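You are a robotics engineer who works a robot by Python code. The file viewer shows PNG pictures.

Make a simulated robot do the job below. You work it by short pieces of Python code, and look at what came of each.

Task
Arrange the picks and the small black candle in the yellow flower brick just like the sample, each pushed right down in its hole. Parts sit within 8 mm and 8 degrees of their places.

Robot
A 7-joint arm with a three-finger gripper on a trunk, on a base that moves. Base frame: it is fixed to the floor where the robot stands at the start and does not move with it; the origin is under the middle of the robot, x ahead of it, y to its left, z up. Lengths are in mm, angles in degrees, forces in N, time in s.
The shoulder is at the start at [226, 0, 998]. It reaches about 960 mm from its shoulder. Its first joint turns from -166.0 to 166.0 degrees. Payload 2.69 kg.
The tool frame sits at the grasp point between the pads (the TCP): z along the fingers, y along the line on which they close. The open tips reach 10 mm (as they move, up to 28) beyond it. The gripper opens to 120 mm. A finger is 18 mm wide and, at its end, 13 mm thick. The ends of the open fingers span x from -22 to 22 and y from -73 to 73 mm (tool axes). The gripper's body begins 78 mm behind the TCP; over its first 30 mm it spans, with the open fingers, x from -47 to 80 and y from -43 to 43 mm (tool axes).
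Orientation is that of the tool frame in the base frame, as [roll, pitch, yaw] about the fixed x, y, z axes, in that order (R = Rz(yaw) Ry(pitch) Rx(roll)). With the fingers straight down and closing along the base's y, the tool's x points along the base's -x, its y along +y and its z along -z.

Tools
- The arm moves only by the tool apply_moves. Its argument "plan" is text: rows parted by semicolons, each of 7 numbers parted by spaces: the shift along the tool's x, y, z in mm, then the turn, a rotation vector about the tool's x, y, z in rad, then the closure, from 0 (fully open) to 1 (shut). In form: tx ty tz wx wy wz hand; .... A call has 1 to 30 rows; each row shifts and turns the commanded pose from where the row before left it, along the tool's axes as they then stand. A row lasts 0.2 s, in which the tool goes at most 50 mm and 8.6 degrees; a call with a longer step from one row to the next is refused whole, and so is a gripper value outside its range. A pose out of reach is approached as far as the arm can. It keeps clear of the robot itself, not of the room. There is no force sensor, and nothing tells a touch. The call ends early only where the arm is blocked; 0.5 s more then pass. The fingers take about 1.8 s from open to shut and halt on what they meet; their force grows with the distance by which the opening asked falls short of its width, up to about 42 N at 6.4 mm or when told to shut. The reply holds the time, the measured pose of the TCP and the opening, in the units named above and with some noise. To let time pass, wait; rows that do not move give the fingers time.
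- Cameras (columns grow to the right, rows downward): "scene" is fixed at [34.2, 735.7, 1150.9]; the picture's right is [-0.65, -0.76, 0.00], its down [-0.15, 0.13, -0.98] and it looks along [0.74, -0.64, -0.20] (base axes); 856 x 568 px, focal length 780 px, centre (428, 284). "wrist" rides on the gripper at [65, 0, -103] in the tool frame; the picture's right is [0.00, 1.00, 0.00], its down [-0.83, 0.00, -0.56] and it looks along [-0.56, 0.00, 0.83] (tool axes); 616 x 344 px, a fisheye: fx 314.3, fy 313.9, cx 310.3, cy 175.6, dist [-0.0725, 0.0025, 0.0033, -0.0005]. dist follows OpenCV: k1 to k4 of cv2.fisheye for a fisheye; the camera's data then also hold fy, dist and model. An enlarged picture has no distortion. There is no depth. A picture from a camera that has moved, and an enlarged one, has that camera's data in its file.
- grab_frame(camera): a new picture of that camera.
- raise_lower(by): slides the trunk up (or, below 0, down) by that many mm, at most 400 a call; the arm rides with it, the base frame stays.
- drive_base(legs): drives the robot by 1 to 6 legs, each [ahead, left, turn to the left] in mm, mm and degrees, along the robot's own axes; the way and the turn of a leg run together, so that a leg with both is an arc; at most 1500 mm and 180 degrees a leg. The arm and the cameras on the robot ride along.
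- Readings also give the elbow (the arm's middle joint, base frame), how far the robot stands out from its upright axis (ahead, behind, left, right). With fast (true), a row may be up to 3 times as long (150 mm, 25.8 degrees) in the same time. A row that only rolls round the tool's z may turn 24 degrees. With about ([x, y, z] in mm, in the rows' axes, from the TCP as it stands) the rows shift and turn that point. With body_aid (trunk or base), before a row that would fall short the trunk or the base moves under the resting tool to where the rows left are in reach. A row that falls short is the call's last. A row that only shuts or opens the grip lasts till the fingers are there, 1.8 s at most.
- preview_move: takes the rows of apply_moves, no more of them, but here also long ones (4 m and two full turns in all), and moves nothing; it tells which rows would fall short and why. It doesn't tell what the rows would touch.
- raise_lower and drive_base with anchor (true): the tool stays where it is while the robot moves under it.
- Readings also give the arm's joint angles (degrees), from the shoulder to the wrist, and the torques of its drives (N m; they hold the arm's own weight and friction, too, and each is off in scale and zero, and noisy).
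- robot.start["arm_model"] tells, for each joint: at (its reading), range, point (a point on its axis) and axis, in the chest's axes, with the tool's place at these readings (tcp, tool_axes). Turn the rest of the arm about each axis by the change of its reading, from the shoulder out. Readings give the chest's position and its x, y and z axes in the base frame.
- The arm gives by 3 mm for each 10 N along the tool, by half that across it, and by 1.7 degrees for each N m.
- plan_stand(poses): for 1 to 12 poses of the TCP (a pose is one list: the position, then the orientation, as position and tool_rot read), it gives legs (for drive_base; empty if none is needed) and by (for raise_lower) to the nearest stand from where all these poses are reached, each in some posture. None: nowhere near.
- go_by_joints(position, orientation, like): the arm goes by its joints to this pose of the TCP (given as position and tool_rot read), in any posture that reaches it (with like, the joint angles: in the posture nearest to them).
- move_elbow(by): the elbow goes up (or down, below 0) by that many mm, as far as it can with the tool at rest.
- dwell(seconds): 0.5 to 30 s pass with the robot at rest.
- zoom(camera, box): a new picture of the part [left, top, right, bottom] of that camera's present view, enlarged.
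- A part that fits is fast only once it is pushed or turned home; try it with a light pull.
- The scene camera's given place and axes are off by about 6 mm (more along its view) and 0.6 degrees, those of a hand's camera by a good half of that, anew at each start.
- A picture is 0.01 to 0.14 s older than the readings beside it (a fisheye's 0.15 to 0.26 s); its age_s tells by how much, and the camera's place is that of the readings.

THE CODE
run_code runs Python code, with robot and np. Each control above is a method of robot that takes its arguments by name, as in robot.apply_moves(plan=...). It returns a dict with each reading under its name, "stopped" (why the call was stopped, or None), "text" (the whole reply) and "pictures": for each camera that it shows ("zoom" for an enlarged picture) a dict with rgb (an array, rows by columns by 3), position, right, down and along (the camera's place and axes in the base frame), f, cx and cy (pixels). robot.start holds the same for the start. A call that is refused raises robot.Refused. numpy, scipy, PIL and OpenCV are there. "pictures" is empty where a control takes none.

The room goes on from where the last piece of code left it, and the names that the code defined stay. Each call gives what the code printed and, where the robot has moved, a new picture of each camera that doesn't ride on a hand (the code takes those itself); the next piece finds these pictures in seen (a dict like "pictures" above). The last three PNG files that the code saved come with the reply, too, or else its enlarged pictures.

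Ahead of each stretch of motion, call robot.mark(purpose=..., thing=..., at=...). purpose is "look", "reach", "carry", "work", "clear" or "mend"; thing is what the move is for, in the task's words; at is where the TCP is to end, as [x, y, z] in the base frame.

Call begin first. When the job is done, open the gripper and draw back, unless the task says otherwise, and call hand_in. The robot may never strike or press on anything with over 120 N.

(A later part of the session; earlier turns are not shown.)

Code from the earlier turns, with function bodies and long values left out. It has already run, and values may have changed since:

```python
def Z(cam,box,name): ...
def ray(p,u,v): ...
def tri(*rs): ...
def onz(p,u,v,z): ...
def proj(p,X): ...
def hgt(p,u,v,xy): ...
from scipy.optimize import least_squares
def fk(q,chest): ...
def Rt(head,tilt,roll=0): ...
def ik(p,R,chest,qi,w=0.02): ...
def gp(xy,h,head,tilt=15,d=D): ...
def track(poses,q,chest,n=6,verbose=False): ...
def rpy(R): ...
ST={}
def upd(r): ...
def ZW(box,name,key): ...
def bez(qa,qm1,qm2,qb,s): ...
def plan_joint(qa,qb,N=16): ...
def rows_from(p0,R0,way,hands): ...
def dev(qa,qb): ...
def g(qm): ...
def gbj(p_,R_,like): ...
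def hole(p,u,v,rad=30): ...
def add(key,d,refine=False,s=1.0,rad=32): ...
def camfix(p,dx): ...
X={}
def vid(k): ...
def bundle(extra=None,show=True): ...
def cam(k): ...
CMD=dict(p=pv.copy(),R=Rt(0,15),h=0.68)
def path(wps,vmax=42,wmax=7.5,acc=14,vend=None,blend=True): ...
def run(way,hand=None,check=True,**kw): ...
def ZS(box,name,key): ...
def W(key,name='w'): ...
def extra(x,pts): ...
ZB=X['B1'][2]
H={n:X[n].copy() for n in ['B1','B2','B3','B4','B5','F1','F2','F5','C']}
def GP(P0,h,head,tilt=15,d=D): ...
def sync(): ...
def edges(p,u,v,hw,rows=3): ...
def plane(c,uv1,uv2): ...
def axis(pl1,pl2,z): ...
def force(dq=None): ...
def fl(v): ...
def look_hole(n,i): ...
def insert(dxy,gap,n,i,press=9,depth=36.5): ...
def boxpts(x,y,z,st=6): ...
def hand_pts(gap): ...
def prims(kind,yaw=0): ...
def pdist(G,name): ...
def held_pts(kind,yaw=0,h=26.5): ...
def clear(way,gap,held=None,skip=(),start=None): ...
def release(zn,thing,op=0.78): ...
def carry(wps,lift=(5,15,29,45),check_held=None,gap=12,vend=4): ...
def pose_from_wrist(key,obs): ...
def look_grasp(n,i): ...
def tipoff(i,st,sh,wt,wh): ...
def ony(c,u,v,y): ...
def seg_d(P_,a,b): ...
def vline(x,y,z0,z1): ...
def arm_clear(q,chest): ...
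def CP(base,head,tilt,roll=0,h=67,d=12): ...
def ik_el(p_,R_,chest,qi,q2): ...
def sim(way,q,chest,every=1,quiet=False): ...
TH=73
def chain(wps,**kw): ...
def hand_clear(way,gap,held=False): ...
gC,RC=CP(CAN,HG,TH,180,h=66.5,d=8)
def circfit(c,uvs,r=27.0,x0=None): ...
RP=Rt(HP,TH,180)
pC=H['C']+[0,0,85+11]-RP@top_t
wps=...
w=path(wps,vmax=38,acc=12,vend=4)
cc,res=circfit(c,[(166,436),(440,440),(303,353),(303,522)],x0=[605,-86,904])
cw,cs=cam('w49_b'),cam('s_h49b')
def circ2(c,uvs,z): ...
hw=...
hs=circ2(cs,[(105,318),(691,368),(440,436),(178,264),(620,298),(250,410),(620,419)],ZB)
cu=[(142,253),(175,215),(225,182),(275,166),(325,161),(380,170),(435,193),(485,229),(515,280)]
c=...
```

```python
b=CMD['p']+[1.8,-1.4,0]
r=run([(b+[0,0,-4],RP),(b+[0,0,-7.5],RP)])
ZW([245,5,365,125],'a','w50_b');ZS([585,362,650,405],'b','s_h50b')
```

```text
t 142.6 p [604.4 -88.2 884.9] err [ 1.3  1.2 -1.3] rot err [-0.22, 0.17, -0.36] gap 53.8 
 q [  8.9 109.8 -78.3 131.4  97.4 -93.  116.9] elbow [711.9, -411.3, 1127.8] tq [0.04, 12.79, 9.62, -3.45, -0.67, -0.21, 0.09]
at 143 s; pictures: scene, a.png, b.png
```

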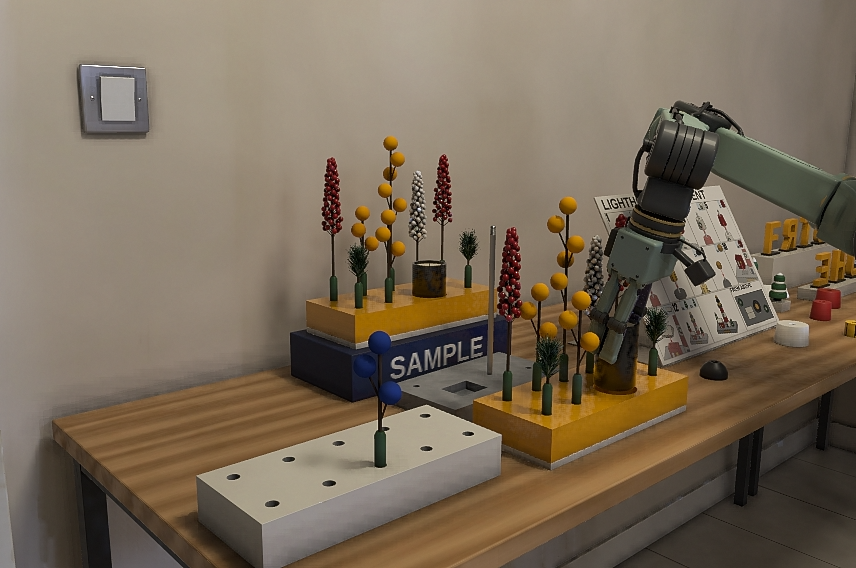

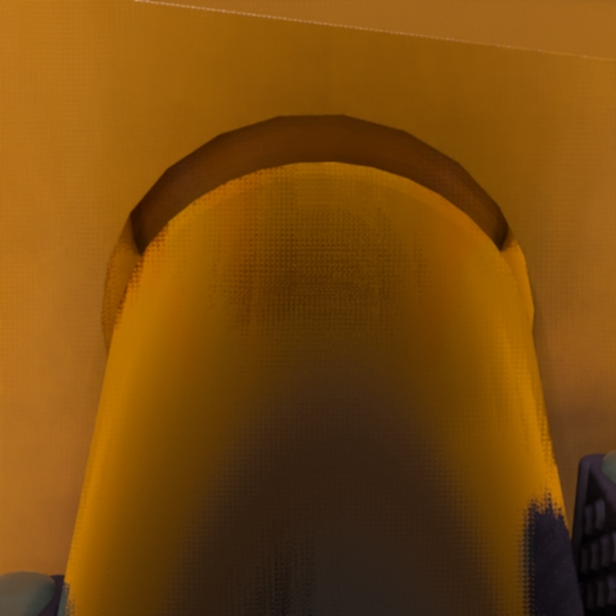

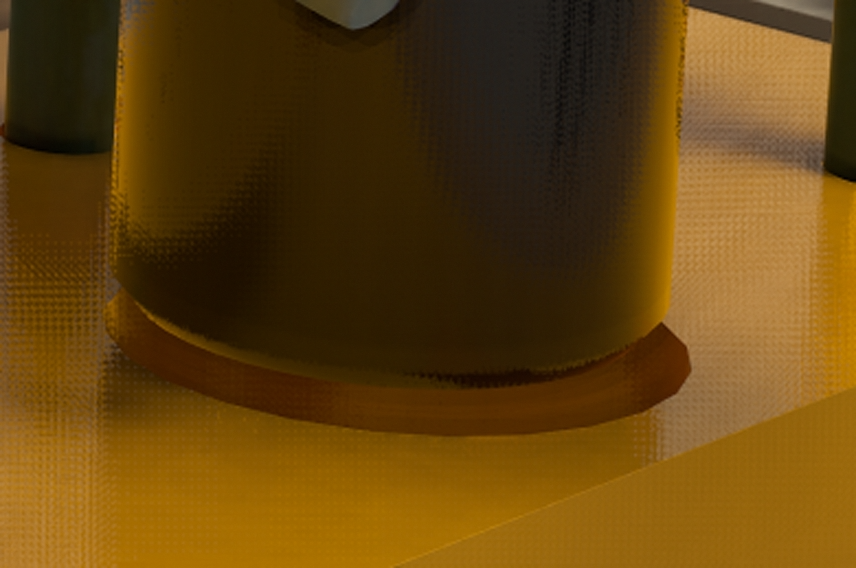

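```python
robot.mark(purpose='work',thing='small black candle',at=fl(pC-[0,0,46]))
tq=np.array(ST['r']['joint torques'])
b=CMD['p']+[-0.5,-0.5,0];z0=b[2]
r=run([(np.array([b[0],b[1],z0-dz]),RP) for dz in (1.5,4.5,8,14,22,30,36,40,43,45)])
print('dF',np.linalg.lstsq(force(),np.array(r['joint torques'])-tq,rcond=None)[0],z0)
W('w51');ZW([180,0,440,260],'a','w51_a');ZS([560,310,680,410],'b','s_h51')
c=cam('s_h51');print([proj(c,H['C']+[27*np.cos(a),27*np.sin(a),50.2]) for a in np.radians([215,170,125])])
```

```text
t 144.7 p [603.3 -88.7 846.8] err [0.7 1.2 5.6] rot err [-0.0, -0.0, -0.4] gap 53.8 
 q [  8.  107.8 -84.1 133.5  92.1 -90.3 119.3] elbow [719.5, -408.1, 1109.6] tq [-0.91, 9.35, 3.7, -0.84, 0.06, 0.9, 0.08]
dF [ -1.5   1.3 -19. ] 886.2495636975034
[array([536.2, 238.9]), array([500.6, 260. ]), array([411.4, 263.3])]
at 145 s; pictures: scene, w.png, a.png, b.png
```

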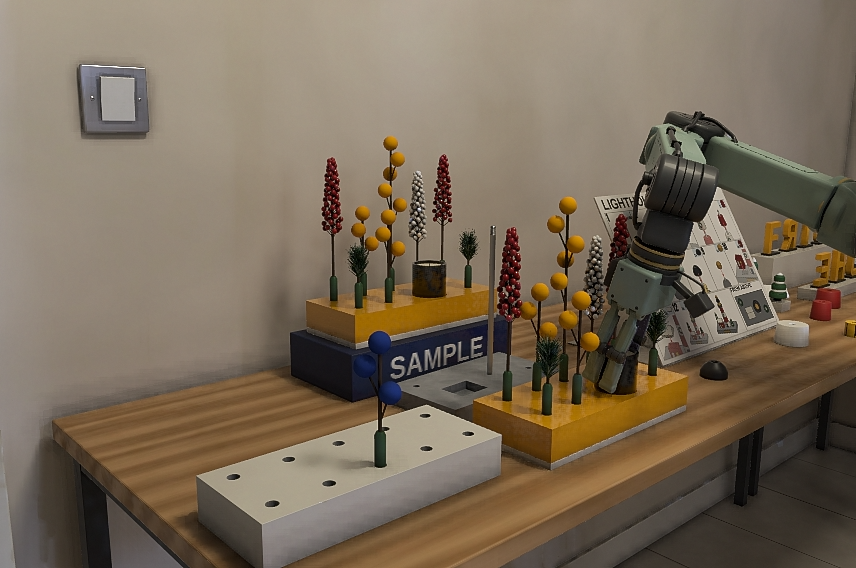

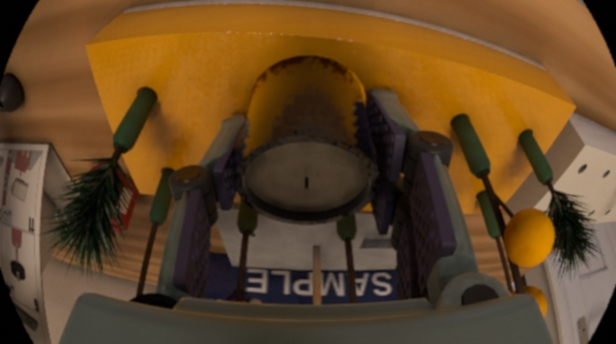

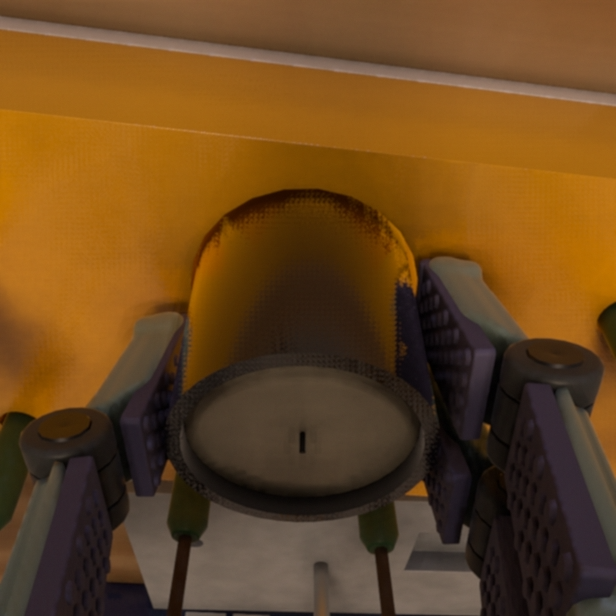

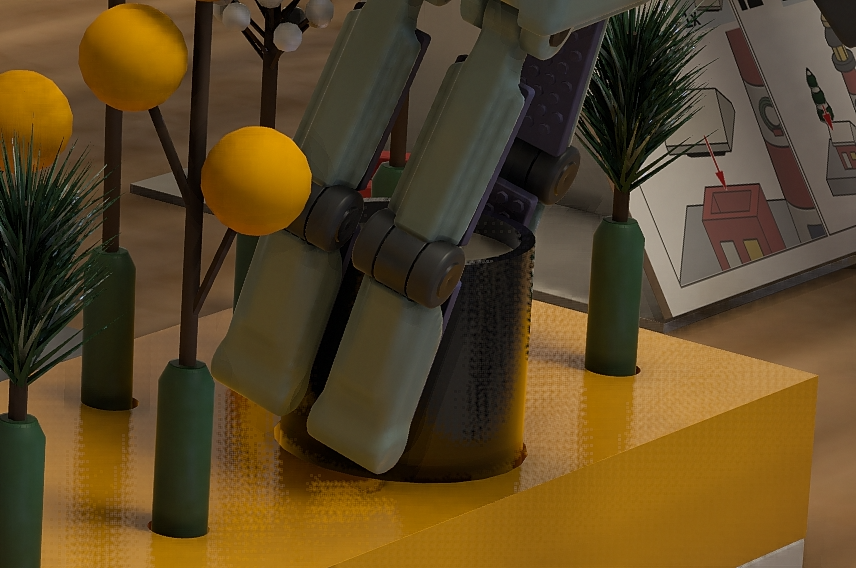

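```python
b=CMD['p'].copy();b[2]=846.3
end=np.array([500,-125,975.])
robot.mark(purpose='clear',thing='small black candle',at=fl(end))
save=dict(CMD);CMD['p']=b
w=path([(b+[-12,-2,52],RP),(b+[-45,-10,98],RP),(end,RP)],vend=10)
print(hand_clear([(b,RP)]+w,69));CMD.update(save)
r=run([(b,RP),(b,RP)]+w,[0.61,0.43]+[0.43]*(len(w)-3)+[0.3,0.15,0.0])
W('w52');ZS([280,125,720,480],'a','s_final');ZS([490,320,700,430],'b','s_final2')
```

```text
easel 233@0 wall 474@0 picks 7@2 sample 999@0
t 147.4 p [ 501.6 -124.8  974.1] err [ 1.6  0.2 -0.9] rot err [0.12, -0.18, -0.07] gap 120.2 
 q [   3.7  115.9  -59.   136.   116.6 -102.   131.2] elbow [689.5, -386.0, 1173.4] tq [-1.1, 9.47, 6.69, -5.72, -0.3, -0.3, 0.05]
at 147 s; pictures: scene, w.png, a.png, b.png
```

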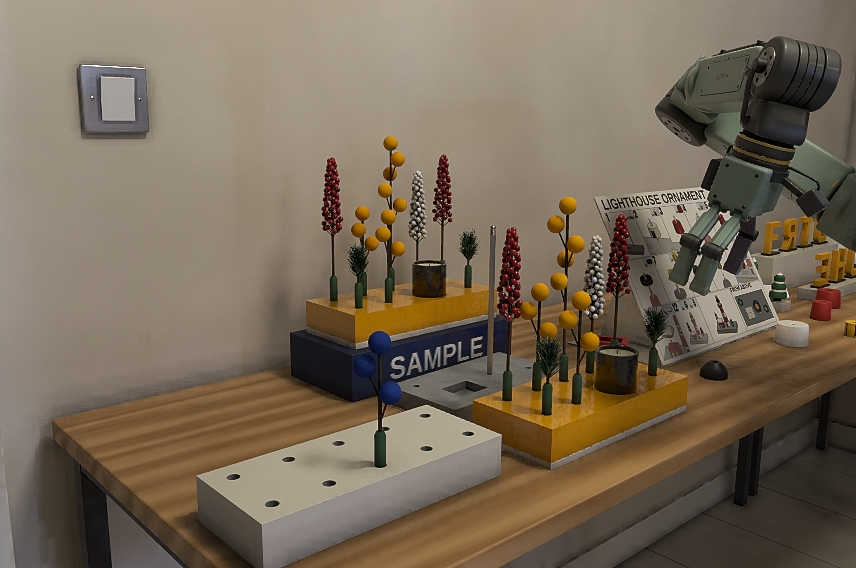

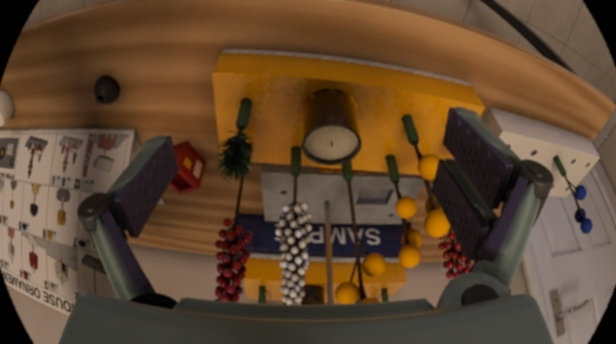

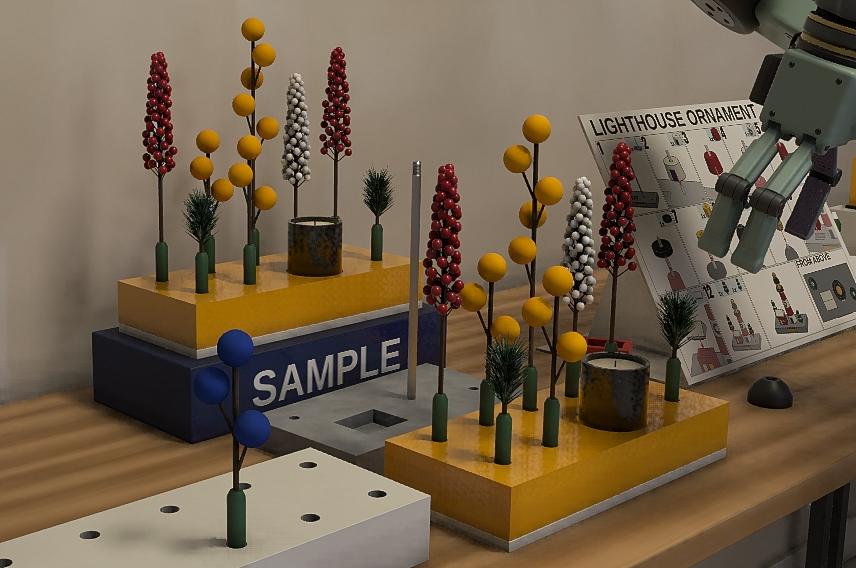

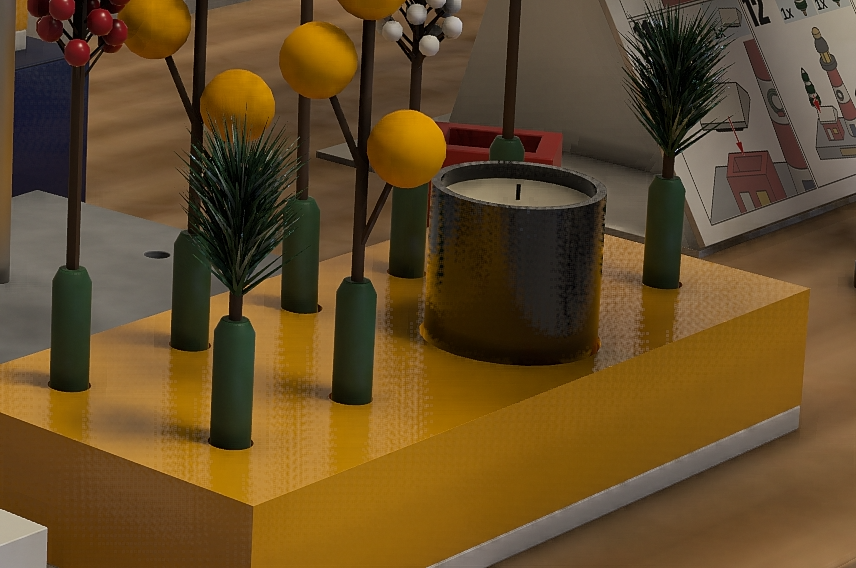

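```python
c=cam('s_final2')
for n,uv in dict(B1=(73,269),B2=(192,234),B3=(302,199),B5=(508,137),F1=(235,320),F2=(357,281),F5=(667,178),C=(519,185)).items():
    h=hgt(c,*uv,H[n]);print(n,'height',round(h[0]-ZB,1),'side',h[1])
c=cam('s_final')
for n,uv in dict(B1=(447,164),B2=(491,267),B3=(537,129),B4=(582,177),B5=(623,143),F2=(558,281)).items():
    h=hgt(c,*uv,H[n]);print(n,'top',round(h[0]-ZB,1),'lean deg',round(np.degrees(h[1]/(h[0]-ZB)),1))
print('brick corners',onz(cam('s_final2'),253,505,ZB),X['c1'],onz(cam('s_final2'),809,289,ZB),X['c2'])
```

```text
B1 height 36.5 side -0.2
B2 height 36.1 side 0.5
B3 height 36.5 side 1.5
B5 height 37.1 side 0.6
F1 height 36.7 side -0.0
F2 height 36.5 side -0.3
F5 height 36.3 side 0.6
C height 49.9 side -0.0
B1 top 214.0 lean deg -0.0
B2 top 128.5 lean deg 0.4
B3 top 232.8 lean deg 1.1
B4 top 189.5 lean deg 0.2
B5 top 213.9 lean deg 0.1
F2 top 128.2 lean deg -0.2
brick corners [566.2  85.1 808.4] [566.3  84.6 808.4] [ 570.  -203.7  808.4] [ 570.7 -204.9  808.4]
at 147 s; pictures: none, as the robot has not moved
```

Request:
hand_in()

```text
Handed in.
```

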